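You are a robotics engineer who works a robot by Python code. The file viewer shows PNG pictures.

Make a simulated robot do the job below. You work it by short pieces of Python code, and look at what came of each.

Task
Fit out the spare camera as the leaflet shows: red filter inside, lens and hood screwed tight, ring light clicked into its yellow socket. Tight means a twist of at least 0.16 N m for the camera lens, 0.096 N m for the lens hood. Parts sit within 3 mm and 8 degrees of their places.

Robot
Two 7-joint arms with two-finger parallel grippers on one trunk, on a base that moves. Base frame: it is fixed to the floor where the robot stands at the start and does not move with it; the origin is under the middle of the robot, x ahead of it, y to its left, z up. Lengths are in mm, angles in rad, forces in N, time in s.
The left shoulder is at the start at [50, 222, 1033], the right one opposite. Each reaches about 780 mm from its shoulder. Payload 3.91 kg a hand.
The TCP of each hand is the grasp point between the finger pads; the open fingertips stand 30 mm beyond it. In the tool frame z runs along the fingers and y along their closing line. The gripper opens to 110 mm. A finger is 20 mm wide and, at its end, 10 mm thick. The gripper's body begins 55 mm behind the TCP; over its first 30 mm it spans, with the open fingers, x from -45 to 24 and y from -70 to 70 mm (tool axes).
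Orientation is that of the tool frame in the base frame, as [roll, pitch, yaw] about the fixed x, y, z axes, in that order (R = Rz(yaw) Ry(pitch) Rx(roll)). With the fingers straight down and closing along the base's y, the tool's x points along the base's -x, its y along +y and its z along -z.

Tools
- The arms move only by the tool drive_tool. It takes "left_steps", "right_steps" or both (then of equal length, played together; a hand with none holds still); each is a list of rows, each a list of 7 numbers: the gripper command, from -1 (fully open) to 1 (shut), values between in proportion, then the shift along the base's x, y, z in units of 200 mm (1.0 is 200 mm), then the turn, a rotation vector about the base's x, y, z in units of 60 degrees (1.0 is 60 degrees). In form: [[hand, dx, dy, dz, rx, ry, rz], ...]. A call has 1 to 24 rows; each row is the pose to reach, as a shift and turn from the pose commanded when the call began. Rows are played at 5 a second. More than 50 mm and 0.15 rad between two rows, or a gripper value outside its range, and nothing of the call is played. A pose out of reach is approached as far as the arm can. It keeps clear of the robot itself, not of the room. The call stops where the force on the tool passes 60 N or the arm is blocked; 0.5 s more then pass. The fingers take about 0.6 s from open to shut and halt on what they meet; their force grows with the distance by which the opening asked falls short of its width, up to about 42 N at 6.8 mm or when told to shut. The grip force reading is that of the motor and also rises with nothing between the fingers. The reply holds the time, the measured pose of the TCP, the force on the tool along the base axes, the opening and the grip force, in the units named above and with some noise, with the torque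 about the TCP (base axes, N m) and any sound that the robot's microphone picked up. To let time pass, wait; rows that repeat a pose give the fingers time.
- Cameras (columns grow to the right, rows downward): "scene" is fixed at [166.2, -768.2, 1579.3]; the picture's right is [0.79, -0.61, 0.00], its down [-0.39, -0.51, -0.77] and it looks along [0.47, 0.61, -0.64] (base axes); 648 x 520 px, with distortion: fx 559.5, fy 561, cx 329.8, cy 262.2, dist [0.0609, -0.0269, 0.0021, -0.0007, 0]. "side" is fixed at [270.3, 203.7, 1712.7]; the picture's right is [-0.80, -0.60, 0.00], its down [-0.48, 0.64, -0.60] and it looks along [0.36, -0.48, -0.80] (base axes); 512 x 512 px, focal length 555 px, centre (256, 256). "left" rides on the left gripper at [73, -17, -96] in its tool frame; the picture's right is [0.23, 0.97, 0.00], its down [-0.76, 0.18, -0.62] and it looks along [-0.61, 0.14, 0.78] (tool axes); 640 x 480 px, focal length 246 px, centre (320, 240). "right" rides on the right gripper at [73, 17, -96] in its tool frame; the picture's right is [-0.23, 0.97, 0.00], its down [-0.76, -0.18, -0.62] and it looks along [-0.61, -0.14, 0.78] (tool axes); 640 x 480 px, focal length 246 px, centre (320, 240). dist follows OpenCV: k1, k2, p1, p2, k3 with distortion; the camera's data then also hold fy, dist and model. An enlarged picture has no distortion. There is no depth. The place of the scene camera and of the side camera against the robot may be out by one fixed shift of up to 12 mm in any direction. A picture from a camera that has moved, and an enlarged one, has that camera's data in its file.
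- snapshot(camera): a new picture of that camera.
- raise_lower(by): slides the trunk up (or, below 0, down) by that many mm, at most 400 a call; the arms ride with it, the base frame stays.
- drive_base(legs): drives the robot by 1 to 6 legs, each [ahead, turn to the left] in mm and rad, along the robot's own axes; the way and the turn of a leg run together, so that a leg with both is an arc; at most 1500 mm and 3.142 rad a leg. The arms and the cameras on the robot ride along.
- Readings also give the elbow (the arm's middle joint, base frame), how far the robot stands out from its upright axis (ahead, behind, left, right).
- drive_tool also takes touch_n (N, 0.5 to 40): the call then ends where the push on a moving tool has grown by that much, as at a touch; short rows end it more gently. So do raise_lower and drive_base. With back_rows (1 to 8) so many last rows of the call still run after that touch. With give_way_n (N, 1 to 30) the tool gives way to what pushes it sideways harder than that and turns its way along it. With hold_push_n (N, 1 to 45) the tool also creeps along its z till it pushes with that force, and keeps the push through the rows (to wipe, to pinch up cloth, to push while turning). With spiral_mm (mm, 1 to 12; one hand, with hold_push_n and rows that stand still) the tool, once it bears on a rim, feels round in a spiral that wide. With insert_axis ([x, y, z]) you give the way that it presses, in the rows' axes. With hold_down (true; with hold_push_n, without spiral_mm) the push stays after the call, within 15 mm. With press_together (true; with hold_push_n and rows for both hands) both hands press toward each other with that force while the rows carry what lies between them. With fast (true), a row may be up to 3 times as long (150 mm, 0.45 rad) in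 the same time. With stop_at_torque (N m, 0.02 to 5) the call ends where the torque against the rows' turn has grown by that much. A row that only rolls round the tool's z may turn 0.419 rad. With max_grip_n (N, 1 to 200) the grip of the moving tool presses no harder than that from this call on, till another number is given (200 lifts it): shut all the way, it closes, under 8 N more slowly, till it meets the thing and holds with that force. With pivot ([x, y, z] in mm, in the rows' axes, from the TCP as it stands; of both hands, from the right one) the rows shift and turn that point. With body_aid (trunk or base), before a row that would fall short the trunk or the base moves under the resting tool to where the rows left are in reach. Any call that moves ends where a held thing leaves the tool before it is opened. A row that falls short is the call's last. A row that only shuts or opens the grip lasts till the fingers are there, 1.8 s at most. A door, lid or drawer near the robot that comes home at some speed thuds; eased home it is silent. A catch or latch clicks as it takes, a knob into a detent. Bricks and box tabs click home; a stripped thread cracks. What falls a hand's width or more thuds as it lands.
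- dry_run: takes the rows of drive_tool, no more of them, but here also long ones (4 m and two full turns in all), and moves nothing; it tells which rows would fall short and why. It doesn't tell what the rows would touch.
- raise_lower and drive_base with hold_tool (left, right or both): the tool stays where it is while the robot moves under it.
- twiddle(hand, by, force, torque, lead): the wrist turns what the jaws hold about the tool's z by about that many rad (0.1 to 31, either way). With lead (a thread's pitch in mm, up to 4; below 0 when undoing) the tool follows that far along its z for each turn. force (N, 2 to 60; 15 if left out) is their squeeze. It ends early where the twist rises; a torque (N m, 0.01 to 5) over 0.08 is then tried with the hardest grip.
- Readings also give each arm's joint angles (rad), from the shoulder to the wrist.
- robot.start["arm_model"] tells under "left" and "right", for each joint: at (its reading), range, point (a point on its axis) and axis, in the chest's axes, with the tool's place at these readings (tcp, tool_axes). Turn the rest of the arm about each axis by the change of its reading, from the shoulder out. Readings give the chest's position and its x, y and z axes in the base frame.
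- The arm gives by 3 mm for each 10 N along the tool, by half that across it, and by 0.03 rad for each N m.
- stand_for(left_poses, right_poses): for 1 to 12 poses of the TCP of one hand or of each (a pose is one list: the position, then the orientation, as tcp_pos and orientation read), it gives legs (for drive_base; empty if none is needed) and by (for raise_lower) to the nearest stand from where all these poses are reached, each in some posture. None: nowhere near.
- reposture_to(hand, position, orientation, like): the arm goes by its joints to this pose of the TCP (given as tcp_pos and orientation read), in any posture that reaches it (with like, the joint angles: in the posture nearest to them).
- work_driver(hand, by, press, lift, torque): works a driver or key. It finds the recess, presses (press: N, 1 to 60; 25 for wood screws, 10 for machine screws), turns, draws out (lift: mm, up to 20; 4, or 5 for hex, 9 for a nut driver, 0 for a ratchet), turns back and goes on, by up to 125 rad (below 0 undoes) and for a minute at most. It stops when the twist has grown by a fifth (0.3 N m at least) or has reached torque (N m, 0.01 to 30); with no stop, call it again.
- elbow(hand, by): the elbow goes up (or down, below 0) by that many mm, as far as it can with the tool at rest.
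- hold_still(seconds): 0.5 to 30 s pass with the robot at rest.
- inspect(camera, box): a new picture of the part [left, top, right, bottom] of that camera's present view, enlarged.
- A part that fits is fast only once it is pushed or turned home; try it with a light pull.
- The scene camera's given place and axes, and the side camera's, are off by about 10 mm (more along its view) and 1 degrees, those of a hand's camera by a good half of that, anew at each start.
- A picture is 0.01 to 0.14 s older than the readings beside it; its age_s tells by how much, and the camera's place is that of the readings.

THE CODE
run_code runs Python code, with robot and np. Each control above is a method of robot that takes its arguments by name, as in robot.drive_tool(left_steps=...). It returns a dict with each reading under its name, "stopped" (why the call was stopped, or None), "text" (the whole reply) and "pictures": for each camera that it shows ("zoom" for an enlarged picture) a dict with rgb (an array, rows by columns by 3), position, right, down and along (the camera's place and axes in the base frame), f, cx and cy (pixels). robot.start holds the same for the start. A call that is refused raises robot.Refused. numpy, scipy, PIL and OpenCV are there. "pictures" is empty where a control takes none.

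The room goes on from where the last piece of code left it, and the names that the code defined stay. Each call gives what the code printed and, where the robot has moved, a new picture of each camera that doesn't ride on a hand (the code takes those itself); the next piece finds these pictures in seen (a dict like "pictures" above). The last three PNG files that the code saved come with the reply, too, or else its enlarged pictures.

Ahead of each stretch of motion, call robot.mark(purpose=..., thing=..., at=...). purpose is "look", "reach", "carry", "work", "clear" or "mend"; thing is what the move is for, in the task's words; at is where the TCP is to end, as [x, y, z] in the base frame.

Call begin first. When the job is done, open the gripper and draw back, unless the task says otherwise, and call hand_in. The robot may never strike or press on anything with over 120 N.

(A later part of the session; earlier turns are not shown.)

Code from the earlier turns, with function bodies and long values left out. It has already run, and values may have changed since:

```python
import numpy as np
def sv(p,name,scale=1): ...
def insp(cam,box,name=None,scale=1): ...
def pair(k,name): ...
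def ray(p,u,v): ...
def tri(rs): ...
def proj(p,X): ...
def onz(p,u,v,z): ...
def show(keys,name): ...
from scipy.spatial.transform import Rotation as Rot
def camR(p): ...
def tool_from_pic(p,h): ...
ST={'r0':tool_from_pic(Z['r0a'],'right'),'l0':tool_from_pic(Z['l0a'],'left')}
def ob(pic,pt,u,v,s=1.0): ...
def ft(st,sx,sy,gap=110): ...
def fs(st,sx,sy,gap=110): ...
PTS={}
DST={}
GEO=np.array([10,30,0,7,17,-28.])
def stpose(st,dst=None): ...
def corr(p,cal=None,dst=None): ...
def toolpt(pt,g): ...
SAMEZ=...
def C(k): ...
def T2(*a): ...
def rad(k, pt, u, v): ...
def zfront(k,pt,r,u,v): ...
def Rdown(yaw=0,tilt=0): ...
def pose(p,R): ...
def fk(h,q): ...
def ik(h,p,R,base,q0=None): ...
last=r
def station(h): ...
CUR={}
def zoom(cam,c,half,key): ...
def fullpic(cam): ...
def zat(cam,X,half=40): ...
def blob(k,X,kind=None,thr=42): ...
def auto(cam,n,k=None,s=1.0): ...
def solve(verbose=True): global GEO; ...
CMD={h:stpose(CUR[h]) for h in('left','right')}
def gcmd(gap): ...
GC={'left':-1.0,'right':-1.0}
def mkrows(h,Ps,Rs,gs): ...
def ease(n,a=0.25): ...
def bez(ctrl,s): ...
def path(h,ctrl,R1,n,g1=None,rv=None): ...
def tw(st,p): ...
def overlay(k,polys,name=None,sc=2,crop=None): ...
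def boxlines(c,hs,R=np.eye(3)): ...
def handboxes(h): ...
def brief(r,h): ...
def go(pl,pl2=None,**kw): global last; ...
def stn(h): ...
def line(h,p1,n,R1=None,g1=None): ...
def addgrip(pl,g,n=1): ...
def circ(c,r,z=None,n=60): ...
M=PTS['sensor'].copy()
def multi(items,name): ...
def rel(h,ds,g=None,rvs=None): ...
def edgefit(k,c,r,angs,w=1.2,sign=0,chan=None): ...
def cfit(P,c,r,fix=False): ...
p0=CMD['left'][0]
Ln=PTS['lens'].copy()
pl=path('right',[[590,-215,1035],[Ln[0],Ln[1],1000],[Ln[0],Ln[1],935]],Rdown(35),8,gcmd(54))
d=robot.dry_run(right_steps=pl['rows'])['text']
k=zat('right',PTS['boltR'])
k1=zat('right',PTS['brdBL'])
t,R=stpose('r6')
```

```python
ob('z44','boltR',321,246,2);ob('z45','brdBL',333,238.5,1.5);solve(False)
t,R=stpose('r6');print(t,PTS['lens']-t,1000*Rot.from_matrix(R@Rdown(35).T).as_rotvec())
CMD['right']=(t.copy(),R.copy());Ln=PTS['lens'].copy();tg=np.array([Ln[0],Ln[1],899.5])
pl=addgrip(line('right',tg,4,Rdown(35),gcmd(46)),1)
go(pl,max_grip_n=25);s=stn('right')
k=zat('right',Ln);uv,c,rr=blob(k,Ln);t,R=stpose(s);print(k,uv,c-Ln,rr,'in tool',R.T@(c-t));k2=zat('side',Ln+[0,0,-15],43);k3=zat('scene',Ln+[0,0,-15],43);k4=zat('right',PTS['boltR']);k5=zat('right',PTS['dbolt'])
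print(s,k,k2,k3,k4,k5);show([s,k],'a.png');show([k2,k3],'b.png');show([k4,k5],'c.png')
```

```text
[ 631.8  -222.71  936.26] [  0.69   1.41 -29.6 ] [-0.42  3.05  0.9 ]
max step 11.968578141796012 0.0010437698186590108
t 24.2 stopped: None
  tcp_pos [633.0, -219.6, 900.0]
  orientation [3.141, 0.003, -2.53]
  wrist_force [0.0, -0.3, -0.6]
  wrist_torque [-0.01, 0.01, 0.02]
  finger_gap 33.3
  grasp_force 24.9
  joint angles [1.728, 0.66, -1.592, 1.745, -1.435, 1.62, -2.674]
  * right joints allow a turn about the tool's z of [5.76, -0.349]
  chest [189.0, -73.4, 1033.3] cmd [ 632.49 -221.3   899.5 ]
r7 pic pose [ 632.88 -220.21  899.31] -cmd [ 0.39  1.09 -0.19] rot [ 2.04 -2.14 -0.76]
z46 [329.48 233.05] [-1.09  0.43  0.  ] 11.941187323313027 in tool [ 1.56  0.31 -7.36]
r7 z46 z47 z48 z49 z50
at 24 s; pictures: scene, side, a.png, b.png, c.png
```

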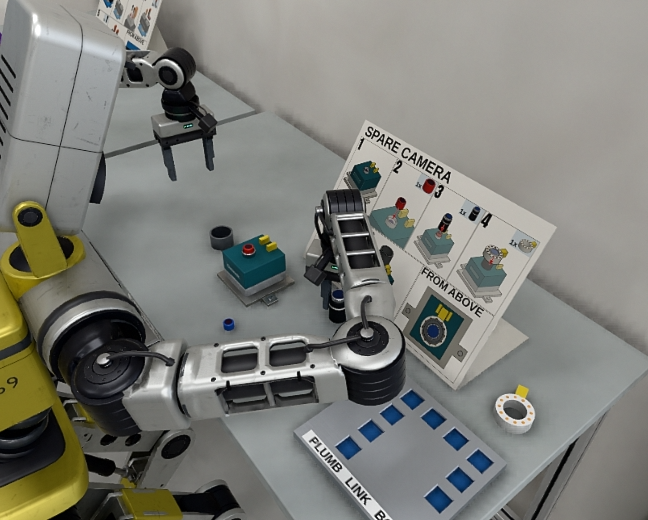

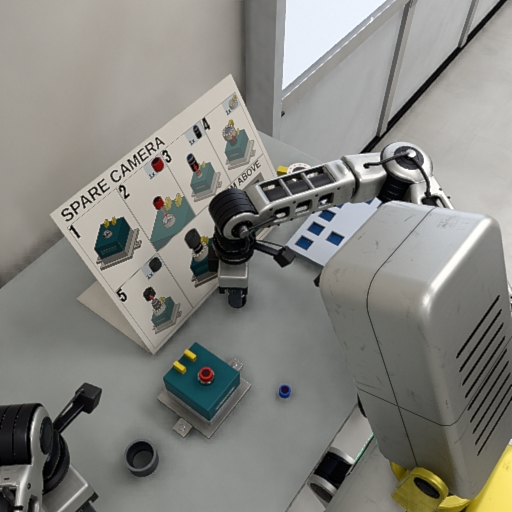

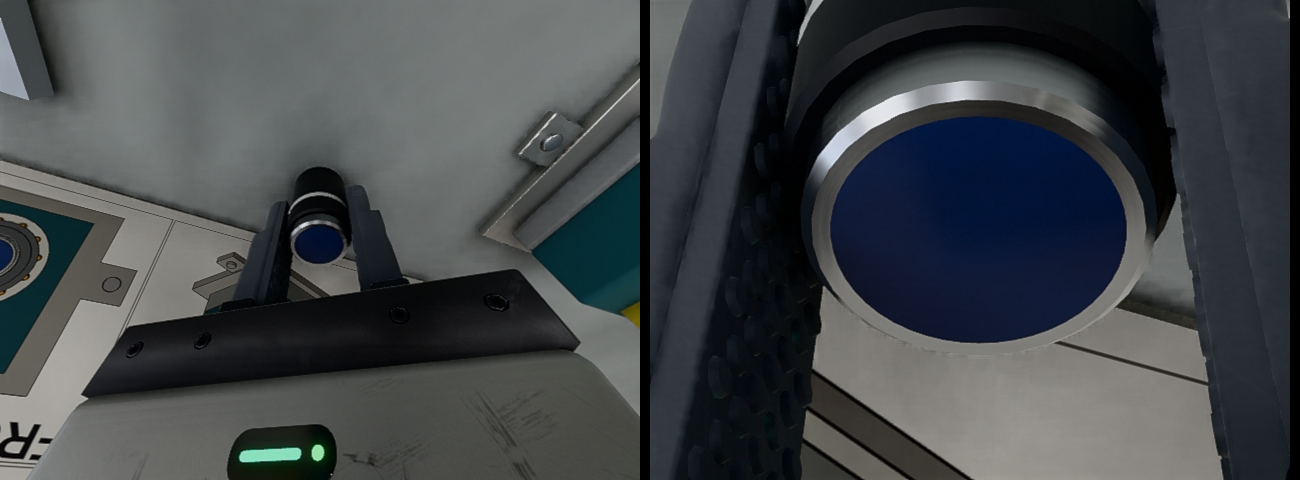

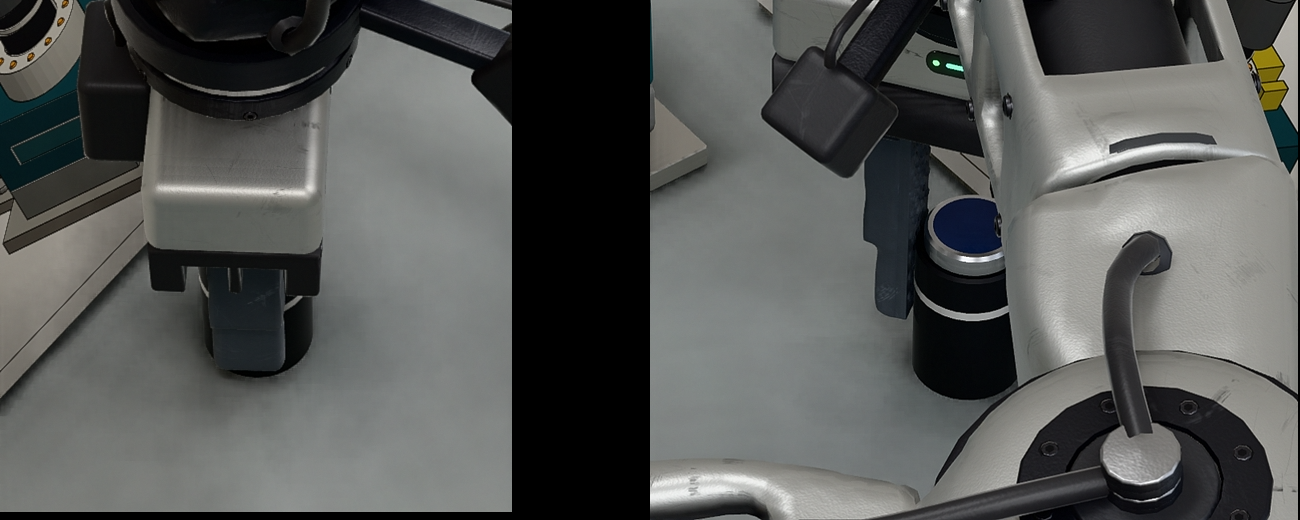

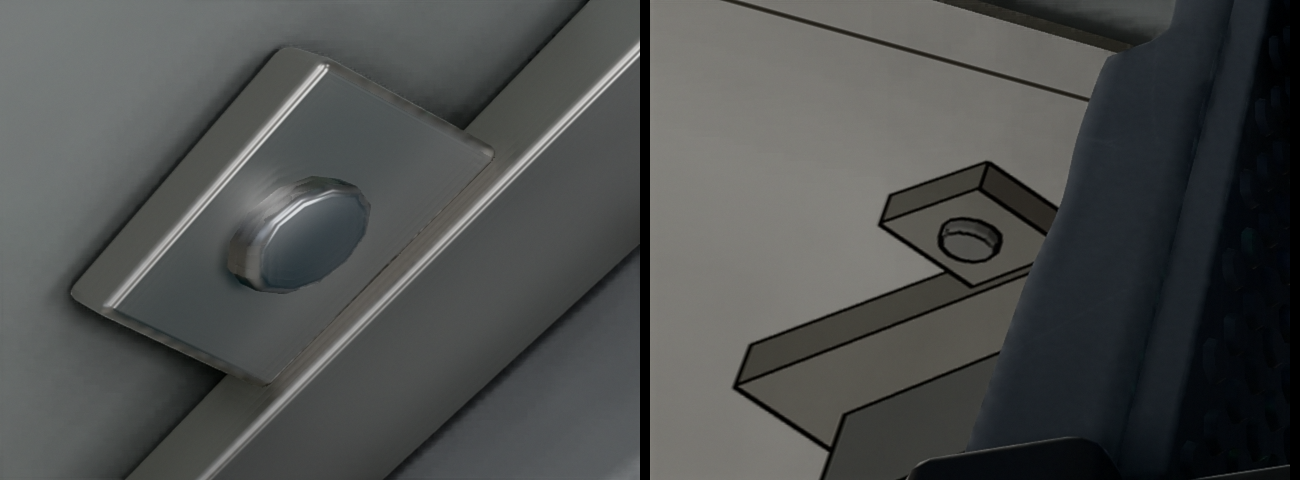

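```python
ob('z49','boltR',314.5,243.5,2);ob('z50','dbolt',320,247,3);ob('z47',('T','r7','out',0,1,33.3),249.5,370,2);ob('z48',ft('r7',1,1,33.3),908-650,320,2)
a=cfit(edgefit('z48',Ln,11.7,np.arange(60,280,5),1.2,chan=[1,0,0]),Ln,11.7);print(a)
ob('z46','lens2',329.5,233,1);ob('z48','lens2',*proj(C('z48'),[a[0][0],a[0][1],Ln[2]]),.7);SAMEZ.append(('lens','lens2'))
solve(False);t,R=stpose('r7');LT=R.T@(PTS['lens2']-t);print(t,DST['r7'],PTS['lens2'],PTS['lens'],'lens top in tool',LT)
M=PTS['sensor'].copy();M[:2]+=[0.2,0.1];print(M)
CMD['right']=(t.copy(),R.copy());R1=Rdown(50)
off=R1@np.array([LT[0],LT[1],0]);tg=np.array([M[0]-off[0],M[1]-off[1],t[2]-850+946])
pl=path('right',[t+[0,0,95],[600,-150,1020],[tg[0],tg[1],1025],tg],R1,13)
print(t+200*np.array(pl['rows'])[:,1:4]);print(robot.dry_run(right_steps=pl['rows'])['text'])
```

```text
(array([ 632.05, -220.6 ,   11.95]), np.float64(0.059770827258311954))
[ 632.79 -220.12  899.61] [-0.08  0.09  0.3  -0.    0.    0.  ] [ 631.63 -220.69  906.95] [ 632.48 -221.21  906.98] lens top in tool [ 1.27  0.2  -7.35]
[553.64 -46.9  925.34]
max step 26.068823844659477 0.026142231834431564
[[ 632.75 -220.03  905.28]
 [ 632.27 -219.    918.33]
 [ 630.29 -214.73  938.29]
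 [ 625.38 -204.07  961.23]
 [ 617.94 -187.81  980.11]
 [ 608.86 -167.82  994.1 ]
 [ 598.92 -145.78 1003.81]
 [ 588.55 -122.67 1009.99]
 [ 578.    -99.03 1013.02]
 [ 567.54  -75.43 1012.59]
 [ 559.48  -57.15 1008.3 ]
 [ 555.25  -47.52 1000.92]
 [ 554.61  -46.06  995.61]]
every row is in reach
at 24 s; pictures: scene, side
```

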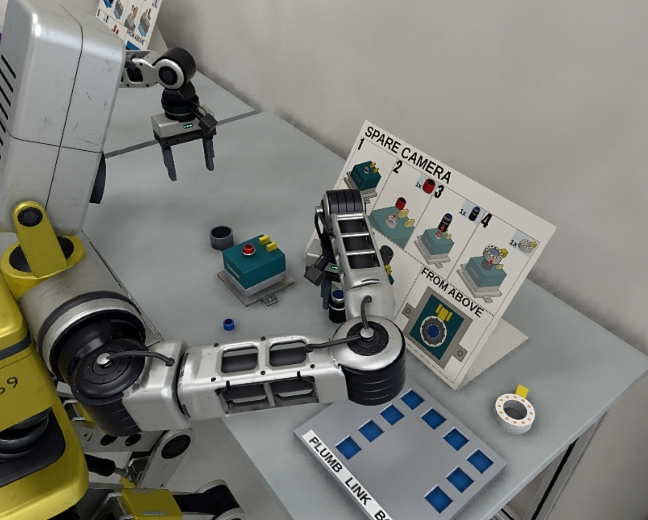

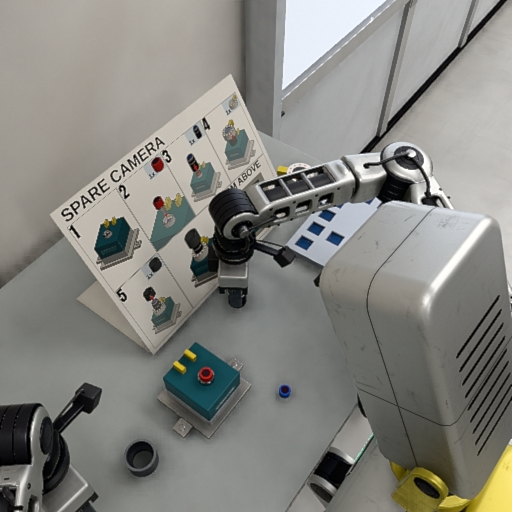

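```python
robot.mark(purpose="carry",thing="camera lens",at=[float(tg[0]),float(tg[1]),975])
go(pl);s=stn('right')
k=zat('right',M+[0,0,12]);k2=zat('side',M+[0,0,25],43);k3=zat('scene',M+[0,0,25],43);auto('right','blue',s=1);k4=zat('right',PTS['boltR']);k5=zat('right',PTS['plFL'])
print(s,k,k2,k3,k4,k5);show([s,k],'a.png');show([k2,k3],'b.png');show([k4,k5],'c.png')
```

```text
t 27.2 stopped: None
  tcp_pos [554.2, -45.1, 994.4]
  orientation [-3.138, 0.006, -2.274]
  wrist_force [-0.6, -0.1, -0.7]
  wrist_torque [0.02, -0.02, -0.03]
  finger_gap 33.3
  grasp_force 24.9
  joint angles [1.923, 0.166, -1.463, 1.63, -1.216, 1.707, -2.51]
  * right joints allow a turn about the tool's z of [6.283, -0.524]
  chest [189.0, -73.3, 1033.3] cmd [554.61 -46.06 995.61]
r8 pic pose [553.11 -46.3  994.12] -cmd [-1.5  -0.24 -1.49] rot [ 0.98 -4.65 -4.82]
right z54 blue [329.56 236.4 ] d [36.38 25.65  0.  ] r 30.77 False
r8 z51 z52 z53 z55 z56
at 27 s; pictures: scene, side, a.png, b.png, c.png
```

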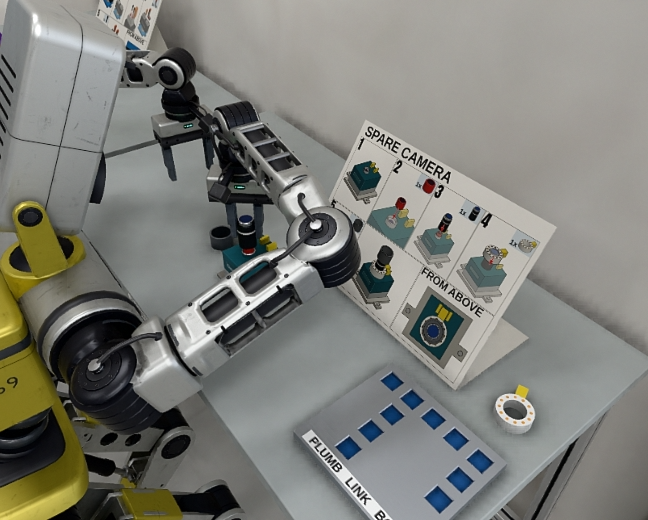

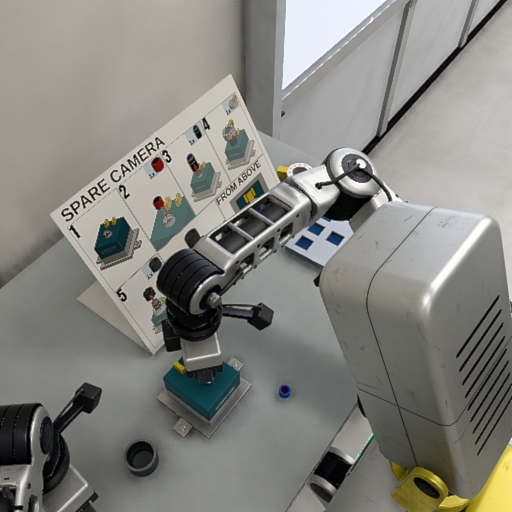

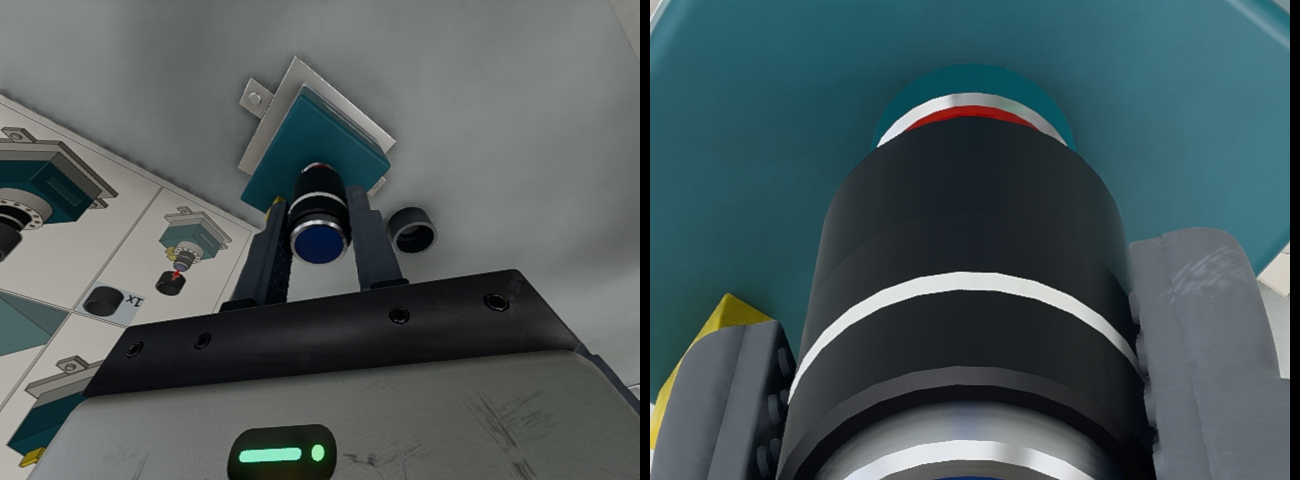

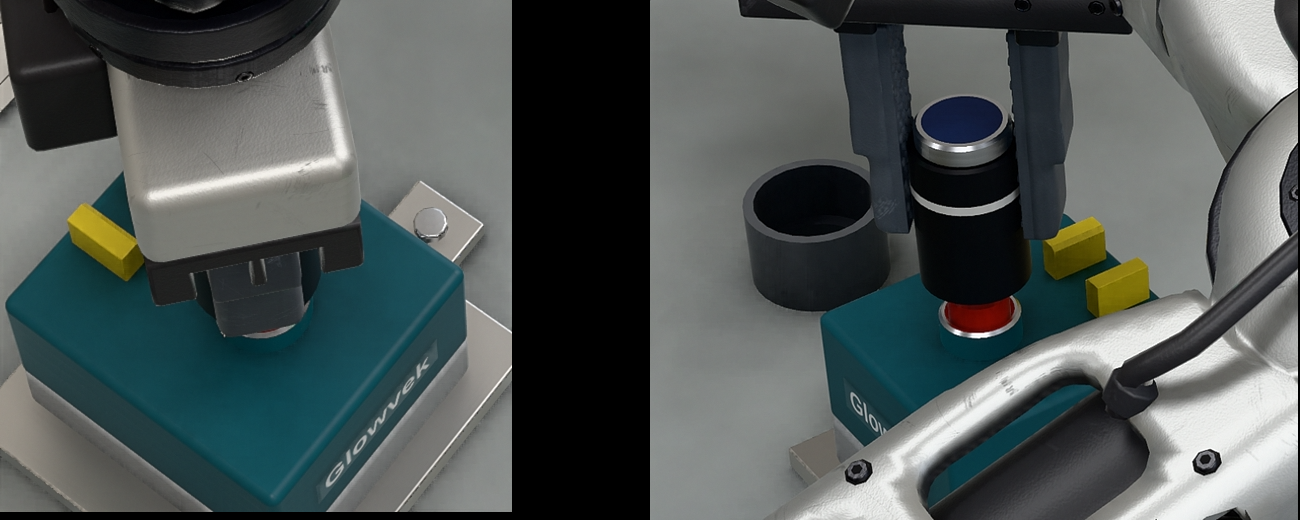

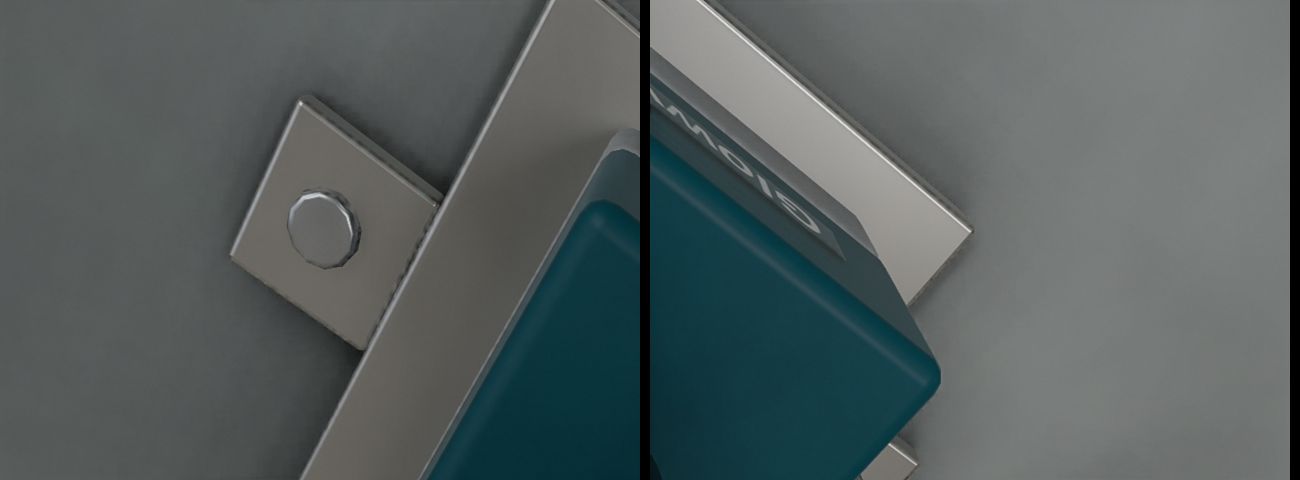

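```python
ob('z55','boltR',322,231,1.5);ob('z56','plFL',321,232.5,2);ob('z52',('T','r8','out',0,1,33.3),265,330,2);ob('z53',ft('r8',1,1,33.3),910-650,234,2);ob('z53',ft('r8',1,-1,33.3),1024-650,239,2)
solve(False);t,R=stpose('r8');top=t+R@LT
a=blob('z53',top);k=zat('right',top);b=blob(k,top);print('top',top,a[1],b[1],T2(('z53',*a[0]),(k,*b[0])))
bot=t+R@(LT+[0,0,56.5]);M=PTS['sensor'].copy();M[:2]+=[0.2,0.1]
print('tcp',t,1000*Rot.from_matrix(R@Rdown(50).T).as_rotvec(),'bot',bot,'M',M)
print('rim',cfit(edgefit('z51',[M[0],M[1],M[2]+3],12.6,np.arange(165,270,4),2,chan=[-1,0,0]),M,12.6,True))
print('lensbot',cfit(edgefit('z51',bot,17,np.arange(160,275,4),2,chan=[1,1,1]),bot,17,True),cfit(edgefit('z53',bot,17,np.arange(175,310,4),2,chan=[1,1,1]),bot,17,True))
polys=[(circ(top,11.7),'lime'),(circ(bot,17),'yellow'),(circ(M,12.6,M[2]+3),'cyan'),(circ(bot,17,bot[2]+20),'yellow')]
multi([('z51',polys,1.2,M+[0,0,12]),('z52',polys,3,M+[0,0,20]),('z53',polys,1.9,M+[0,0,38])],'a.png')
```

```text
top [ 552.8   -46.62 1001.5 ] [ 553.72  -45.85 1001.5 ] [ 552.86  -46.58 1001.5 ] (array([ 552.99,  -46.68, 1001.94]), [0.4, 0.4])
tcp [553.81 -45.78 994.16] [ 0.54 -4.96 -4.54] bot [553.08 -46.59 945.  ] M [553.61 -46.9  925.69]
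rim (array([553.4 , -47.01,  12.6 ]), np.float64(0.027899198950827042))
lensbot (array([553.69, -46.39,  17.  ]), np.float64(0.052654349577284876)) (array([553.97, -45.77,  17.  ]), np.float64(0.06643872793695316))
at 27 s; pictures: a.png
```

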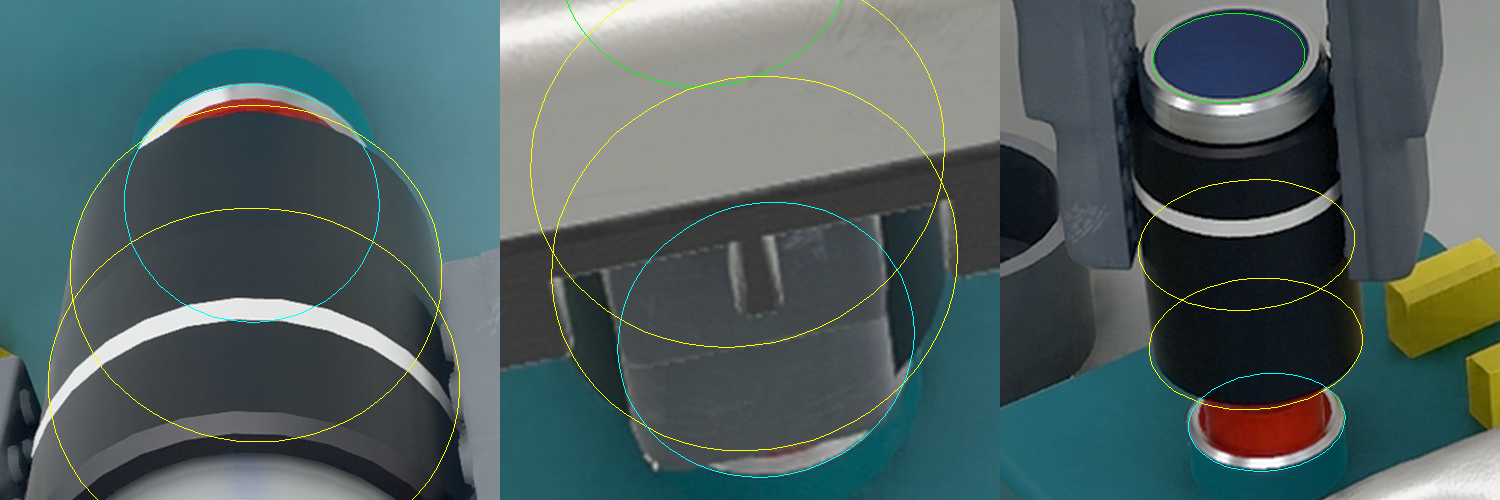

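```python
CMD['right']=(t.copy(),R.copy())
zs=[3.5,8,12,15,17,18.5,20,21.5,23,24.5]
pl=rel('right',[[.4,-.4,-z] for z in zs],rvs=[[0,0.003,0]]*len(zs))
go(pl,touch_n=4);s=stn('right')
def lenslook(name='a.png'):
    s=CUR['right'];k=zat('right',M+[0,0,12]);k2=zat('side',M+[0,0,25],43);k3=zat('scene',M+[0,0,25],43);print(s,k,k2,k3)
    multi([(k,[],1.05,M+[0,0,12]),(k2,[],1.5,M+[0,0,20]),(k3,[],1.9,M+[0,0,30])],name);return k,k2,k3
ks=lenslook()
a=blob(ks[2],tw(s,LT));o,d=ray(C(ks[2]),*a[0]);print(a,tri([(o,d),(M,np.array([0,0,1.]))]))
```

```text
t 29.7 stopped: stopped in row 10 (right hand): the force on the tool changed by as much as was asked; the commanded pose now lies on the row's line, as far along as the tool got
  tcp_pos [554.0, -46.6, 971.4]
  orientation [3.141, -0.004, -2.271]
  wrist_force [-1.6, 2.0, 0.2]
  wrist_torque [0.01, 0.07, -0.01]
  finger_gap 33.3
  grasp_force 25.2
  joint angles [1.885, 0.171, -1.487, 1.66, -1.246, 1.677, -2.503]
  * right joints allow a turn about the tool's z of [6.283, -0.524]
  * stopped in row 10 (right hand) the force on the tool changed by as much as was asked; the commanded pose now lies on the row's line, as far along as the tool got
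  chest [188.8, -73.2, 1033.3] cmd [554.21 -46.18 969.66]
r9 pic pose [553.61 -44.86 972.05] -cmd [-0.6   1.32  2.39] rot [-2.33  4.81  1.54]
r9 z58 z59 z60
(array([317.55, 178.83]), array([554.07, -45.67, 979.4 ]), np.float64(11.574121827550831)) (array([553.53, -46.86, 980.37]), [0.1, 0.1])
at 30 s; pictures: scene, side, a.png
```

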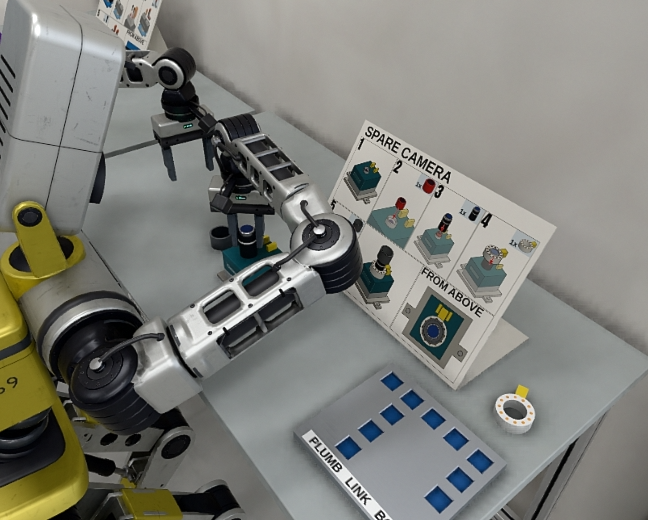

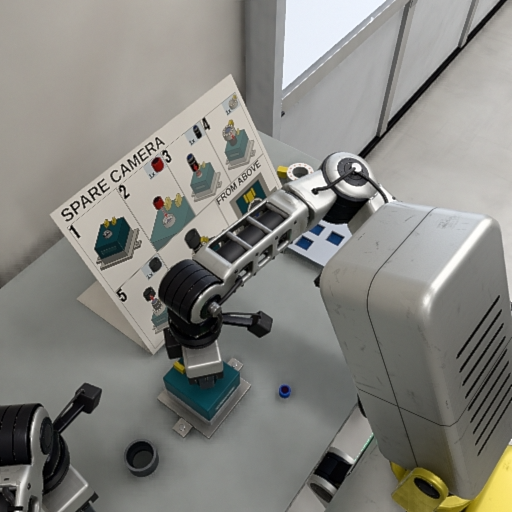

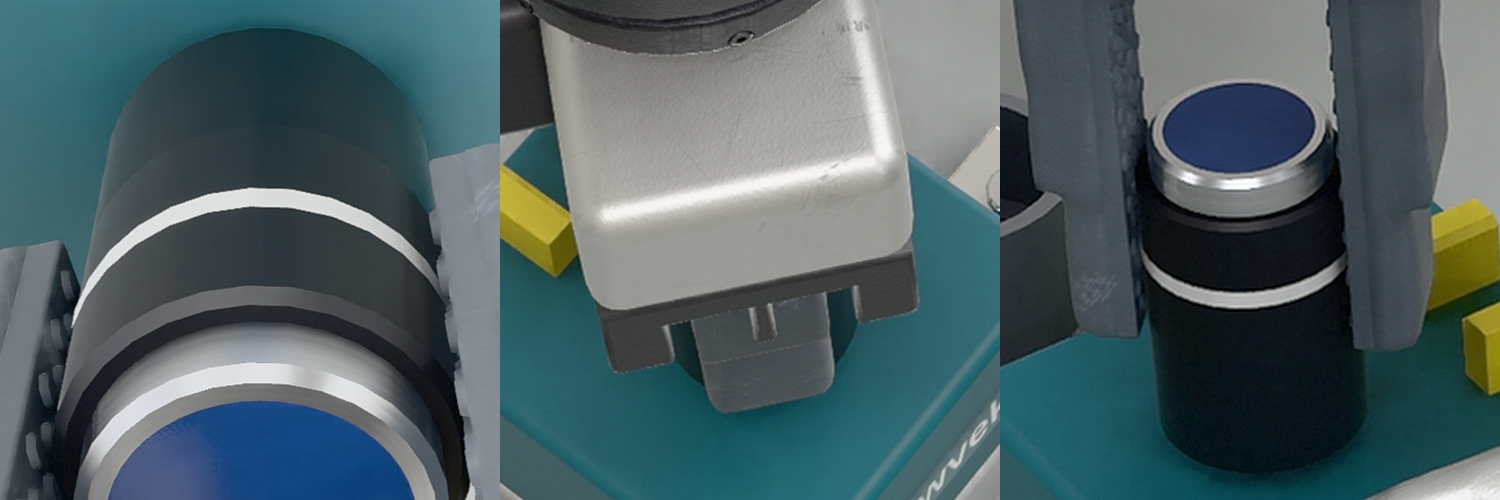

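```python
CMD['right']=(np.array([554.1,-45.8,972.2]),Rdown(50))
piv=CMD['right'][1]@np.array([1.15,0.1,0]);print(piv)
ang=np.r_[0.15,0.45+0.4*np.arange(15),6.2];print(ang)
pl=rel('right',[[-.25,.3,0]]*len(ang),rvs=[[0,0,0]]*len(ang))
for r_,a_ in zip(pl['rows'],ang): r_[6]=float(-a_/np.radians(60))
d=robot.dry_run(right_steps=pl['rows'])['text'];print(d)
if d.startswith('every'):
    Rz=Rot.from_rotvec([0,0,-ang[-1]]).as_matrix();pl['end']=(pl['end'][0]+piv-Rz@piv,Rz@pl['end'][1])
    robot.mark(purpose="work",thing="camera lens",at=[553.6,-46.9,969.5])
    go(pl,pivot=[float(x) for x in piv],hold_push_n=4,stop_at_torque=0.1,max_grip_n=12);s=stn('right')
    ks=lenslook()
    a=blob(ks[2],tw(s,LT));o,d=ray(C(ks[2]),*a[0]);print(a,tri([(o,d),(M,np.array([0,0,1.]))]))
```

```text
[-0.82 -0.82  0.  ]
[0.15 0.45 0.85 1.25 1.65 2.05 2.45 2.85 3.25 3.65 4.05 4.45 4.85 5.25 5.65 6.05 6.2 ]
every row is in reach
t 34.0 stopped: None
  tcp_pos [553.3, -46.1, 973.0]
  orientation [3.139, 0.004, -2.186]
  wrist_force [-2.9, 2.3, 2.1]
  wrist_torque [0.12, 0.17, 0.05]
  finger_gap 33.6
  grasp_force 13.9
  joint angles [2.686, -0.155, -2.396, 1.665, -0.223, 1.044, 3.028]
  * right joints allow a turn about the tool's z of [0.175, -6.283]
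  chest [188.5, -73.1, 1033.2] cmd [553.78 -45.44 972.2 ]
r10 pic pose [554.94 -45.65 971.79] -cmd [ 1.16 -0.21 -0.41] rot [ 4.6   0.72 -0.1 ]
r10 z61 z62 z63
(array([317.67, 180.93]), array([553.72, -46.27, 979.13]), np.float64(11.545167228240441)) (array([553.52, -46.86, 979.59]), [0.1, 0.1])
at 34 s; pictures: scene, side, a.png
```

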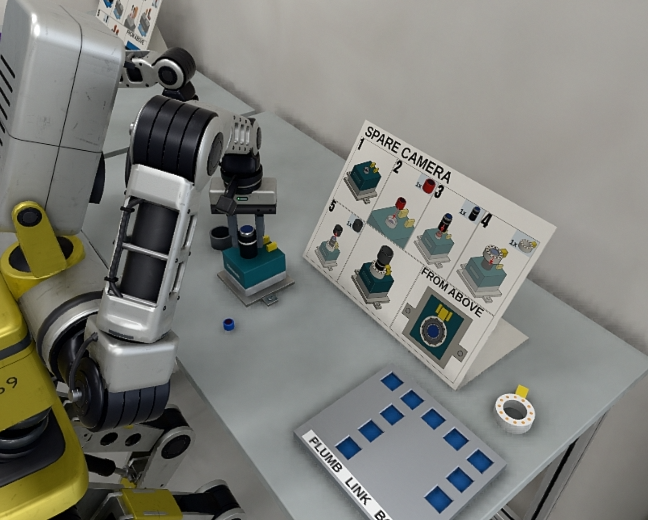

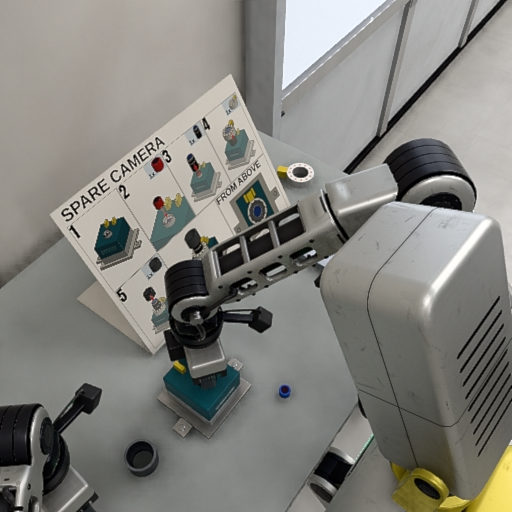

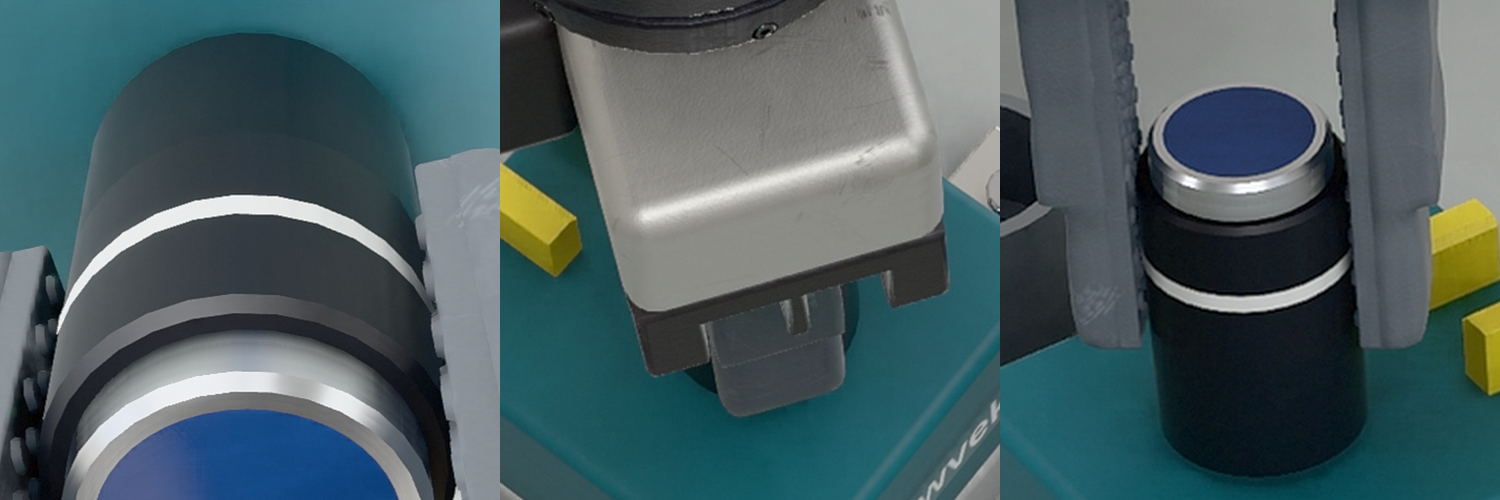

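```python
print(last['text'])
ob('z62',('T','r10','out',0,1,33.6),*(proj(C('z62'),M+[0,0,20])+(np.array([781-500,404])-250)/1.5),2)
k4=zat('right',PTS['boltR']);k5=zat('right',PTS['plFL']);k=zat('right',[M[0],M[1],979.4]);print(k4,k5,k)
b=blob(k,np.array([M[0],M[1],979.4]));t,R=stpose('r10');print(b,R.T@(b[1]-t))
show([k4,k5],'a.png');show(['z62','z63'],'b.png')
```

```text
t: 34.0
left_tcp_pos: [566.2, 194.6, 999.3]
left_orientation: [-3.141, 0.004, -1.654]
left_wrist_force: [0.0, -0.4, -0.5]
left_wrist_torque: [0.04, 0.0, 0.01]
left_finger_gap: 69.8
left_grasp_force: 0.0
left_joint angles: [2.391, 1.038, -2.03, 1.939, 2.026, -1.684, 2.325]
left_elbow: [360.6, 395.1, 1149.0]
right_tcp_pos: [553.3, -46.1, 973.0]
right_orientation: [3.139, 0.004, -2.186]
right_wrist_force: [-2.9, 2.3, 2.1]
right_wrist_torque: [0.12, 0.17, 0.05]
right_finger_gap: 33.6
right_grasp_force: 13.9
right_joint angles: [2.686, -0.155, -2.396, 1.665, -0.223, 1.044, 3.028]
right_elbow: [380.9, -241.1, 1287.3]
right joints allow a turn about the tool's z of: [0.175, -6.283]
trunk travel left (down, up): [-275.0, 207.0]
robot x, y, heading: [188.3, -74.5, -0.005]
stands out: [433.0, 293.0, 540.0, 293.0]
chest position: [188.5, -73.1, 1033.2]
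chest axes: [[1.0, -0.0078, 0.0006], [0.0078, 1.0, -0.0004], [-0.0006, 0.0004, 1.0]]
z64 z65 z66
(array([320.54, 245.1 ]), array([554.03, -46.58, 979.4 ]), np.float64(11.98162304363013)) [ 1.26  0.22 -7.61]
at 34 s; pictures: a.png, b.png
```

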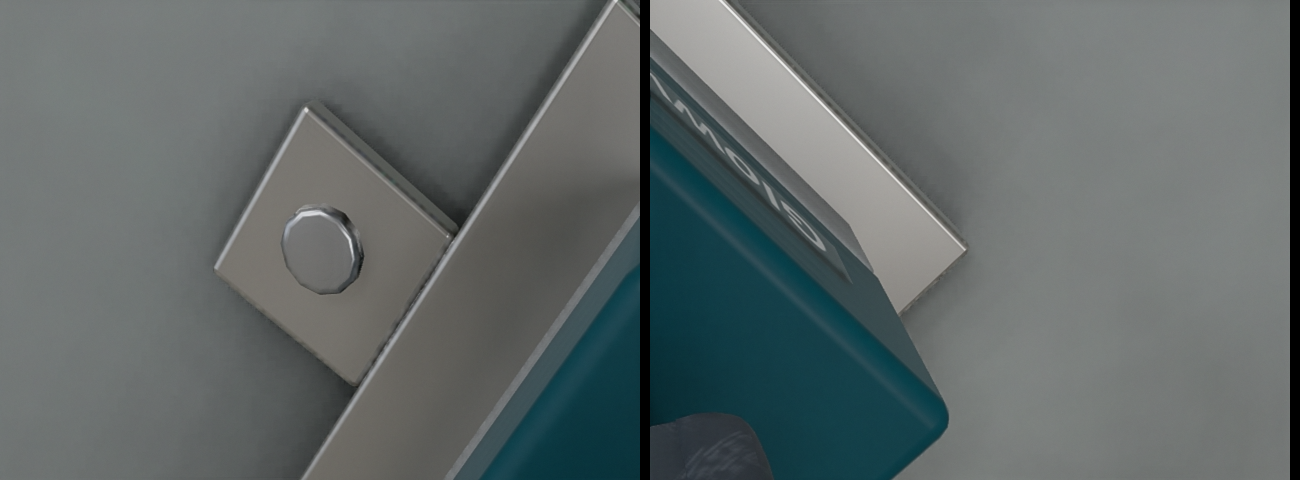

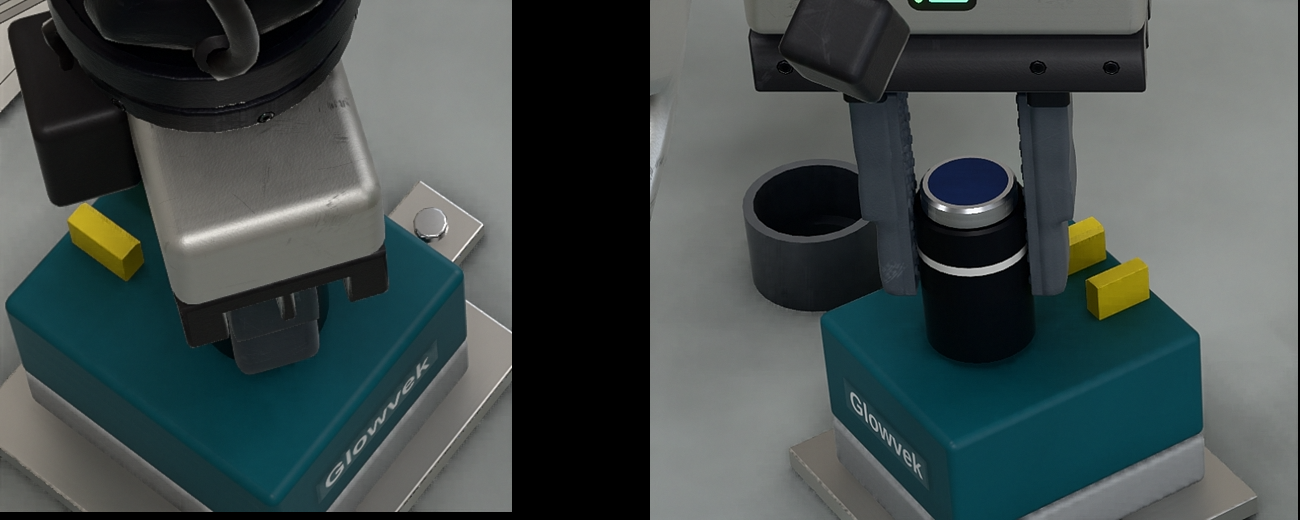

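```python
CMD['right']=(np.array([554.8,-46.3,971.8]),Rdown(54.7))
ang=np.r_[0,0.2+0.4*np.arange(8),3.2];fr=np.minimum(1,ang/1.5)
pl=rel('right',[np.array([-1.25,-.6,0])*f for f in fr],g=gcmd(43))
for r_,a_ in zip(pl['rows'],ang): r_[6]=float(a_/np.radians(60))
pl['end']=(pl['end'][0],Rot.from_rotvec([0,0,ang[-1]]).as_matrix()@pl['end'][1])
d=robot.dry_run(right_steps=pl['rows'])['text'];print(d)
go(pl);s=stn('right')
k=zat('right',[M[0],M[1],979.4]);b=blob(k,np.array([M[0],M[1],979.4]));t,R=stpose(s);print(b,'lens in tool',R.T@(b[1]-t),b[1]-t)
ks=lenslook()
```

```text
every row is in reach
t 36.9 stopped: None
  tcp_pos [553.7, -48.1, 969.6]
  orientation [3.141, -0.003, 1.015]
  wrist_force [0.7, -0.9, 0.4]
  wrist_torque [-0.01, -0.04, -0.02]
  finger_gap 43.2
  grasp_force 0.0
  joint angles [2.189, 0.15, -1.831, 1.67, -0.97, 1.386, 0.358]
  * right joints allow a turn about the tool's z of [3.316, -3.491]
  chest [187.4, -74.0, 1035.1] cmd [553.55 -46.9  971.8 ]
r11 pic pose [552.96 -47.78 970.2 ] -cmd [-0.59 -0.88 -1.6 ] rot [ 0.35 -1.54  1.36]
(array([296.84, 205.91]), array([555.01, -43.1 , 979.4 ]), np.float64(8.879643334549023)) lens in tool [ 5.07 -0.72 -9.2 ] [2.05 4.68 9.2 ]
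r11 z68 z69 z70
at 37 s; pictures: scene, side, a.png
```

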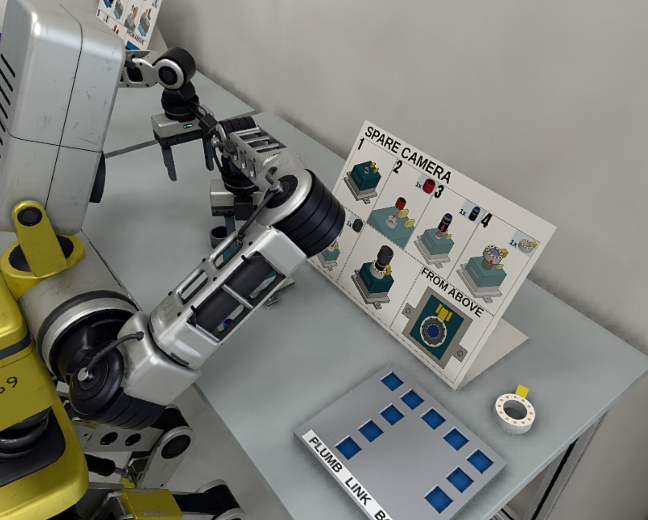

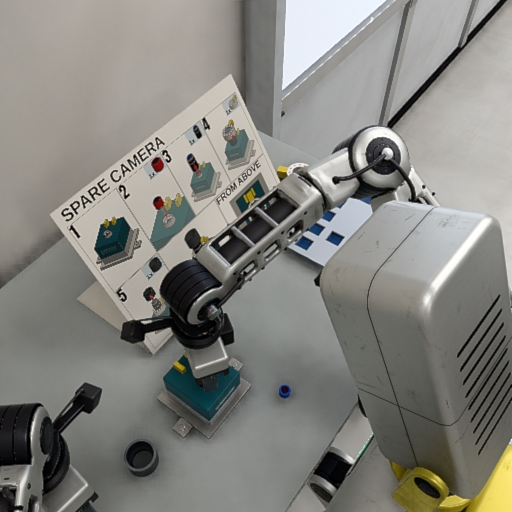

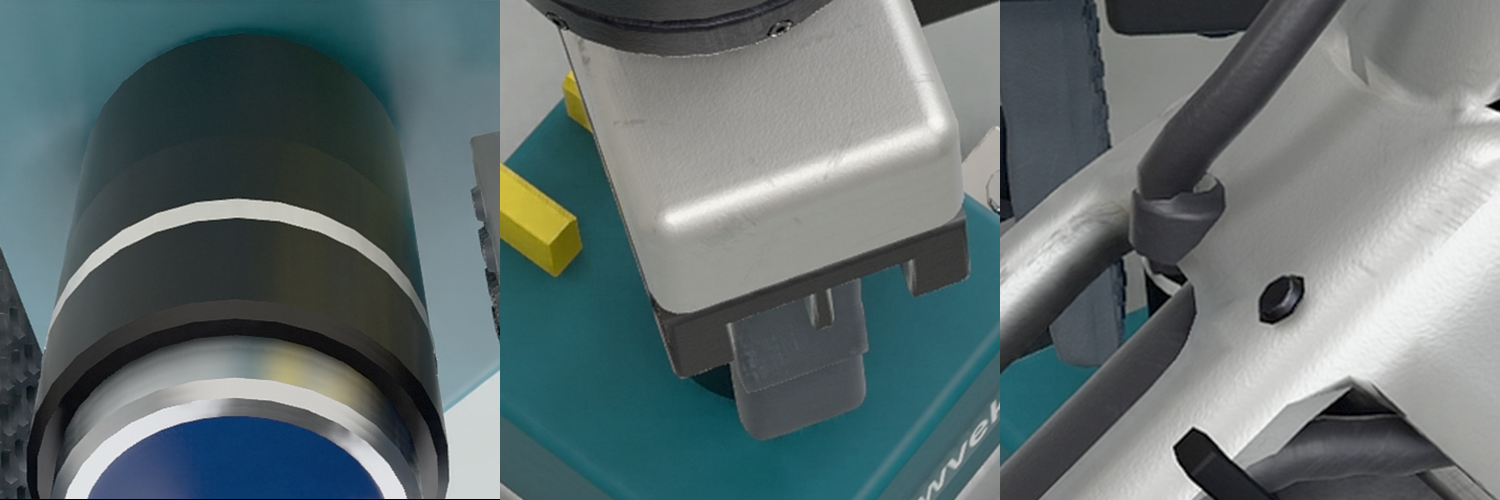

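```python
c0=np.array([M[0],M[1],979.4])
a=cfit(edgefit('z67',c0,11.9,np.arange(0,360,6),2.2,chan=[1,1,0]),c0,11.9);print(a);c=np.r_[a[0][:2],979.4];print(R.T@(c-t),c-t)
X=tw('r11',toolpt(('T','r11','out',0,-1,43),GEO));u=proj(C('z69'),M+[0,0,20])+(np.array([808-500,423])-250)/1.5;print(onz(C('z69'),*u,X[2])-X)
```

```text
(array([552.19, -47.11,  11.9 ]), np.float64(0.01997246327827984))
[ 0.17 -1.   -9.2 ] [-0.77  0.67  9.2 ]
[0.52 1.14 0.  ]
at 37 s; pictures: none, as the robot has not moved
```

```python
robot.mark(purpose="work",thing="camera lens",at=[553.6,-46.9,968])
last=robot.twiddle(hand='right',by=22,force=15,torque=0.22,lead=0.8)
brief(last,'right');s=stn('right');ks=lenslook()
```

```text
t 85.0 stopped: the twist at the wrist rose to the torque asked for
  tcp_pos [552.9, -46.6, 967.4]
  orientation [-3.141, 0.01, -1.103]
  wrist_force [1.0, -0.4, -0.4]
  wrist_torque [-0.02, 0.0, 0.01]
  finger_gap 51.2
  grasp_force 0.1
  joint angles [2.382, 0.077, -2.056, 1.677, -0.735, 1.208, 2.325]
  * left_mean force [-0.1, 0.22, 0.36]
  * right_mean force [-0.17, 0.23, -0.32]
  * fingers rolled 18.815
  * strokes 8
  chest [187.5, -74.1, 1035.1] cmd [553.55 -46.9  971.8 ]
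r12 pic pose [553.27 -46.55 968.06] -cmd [-0.28  0.35 -3.74] rot [   -0.63    12.9  -2114.05]
r12 z71 z72 z73
at 85 s; pictures: scene, side, a.png
```

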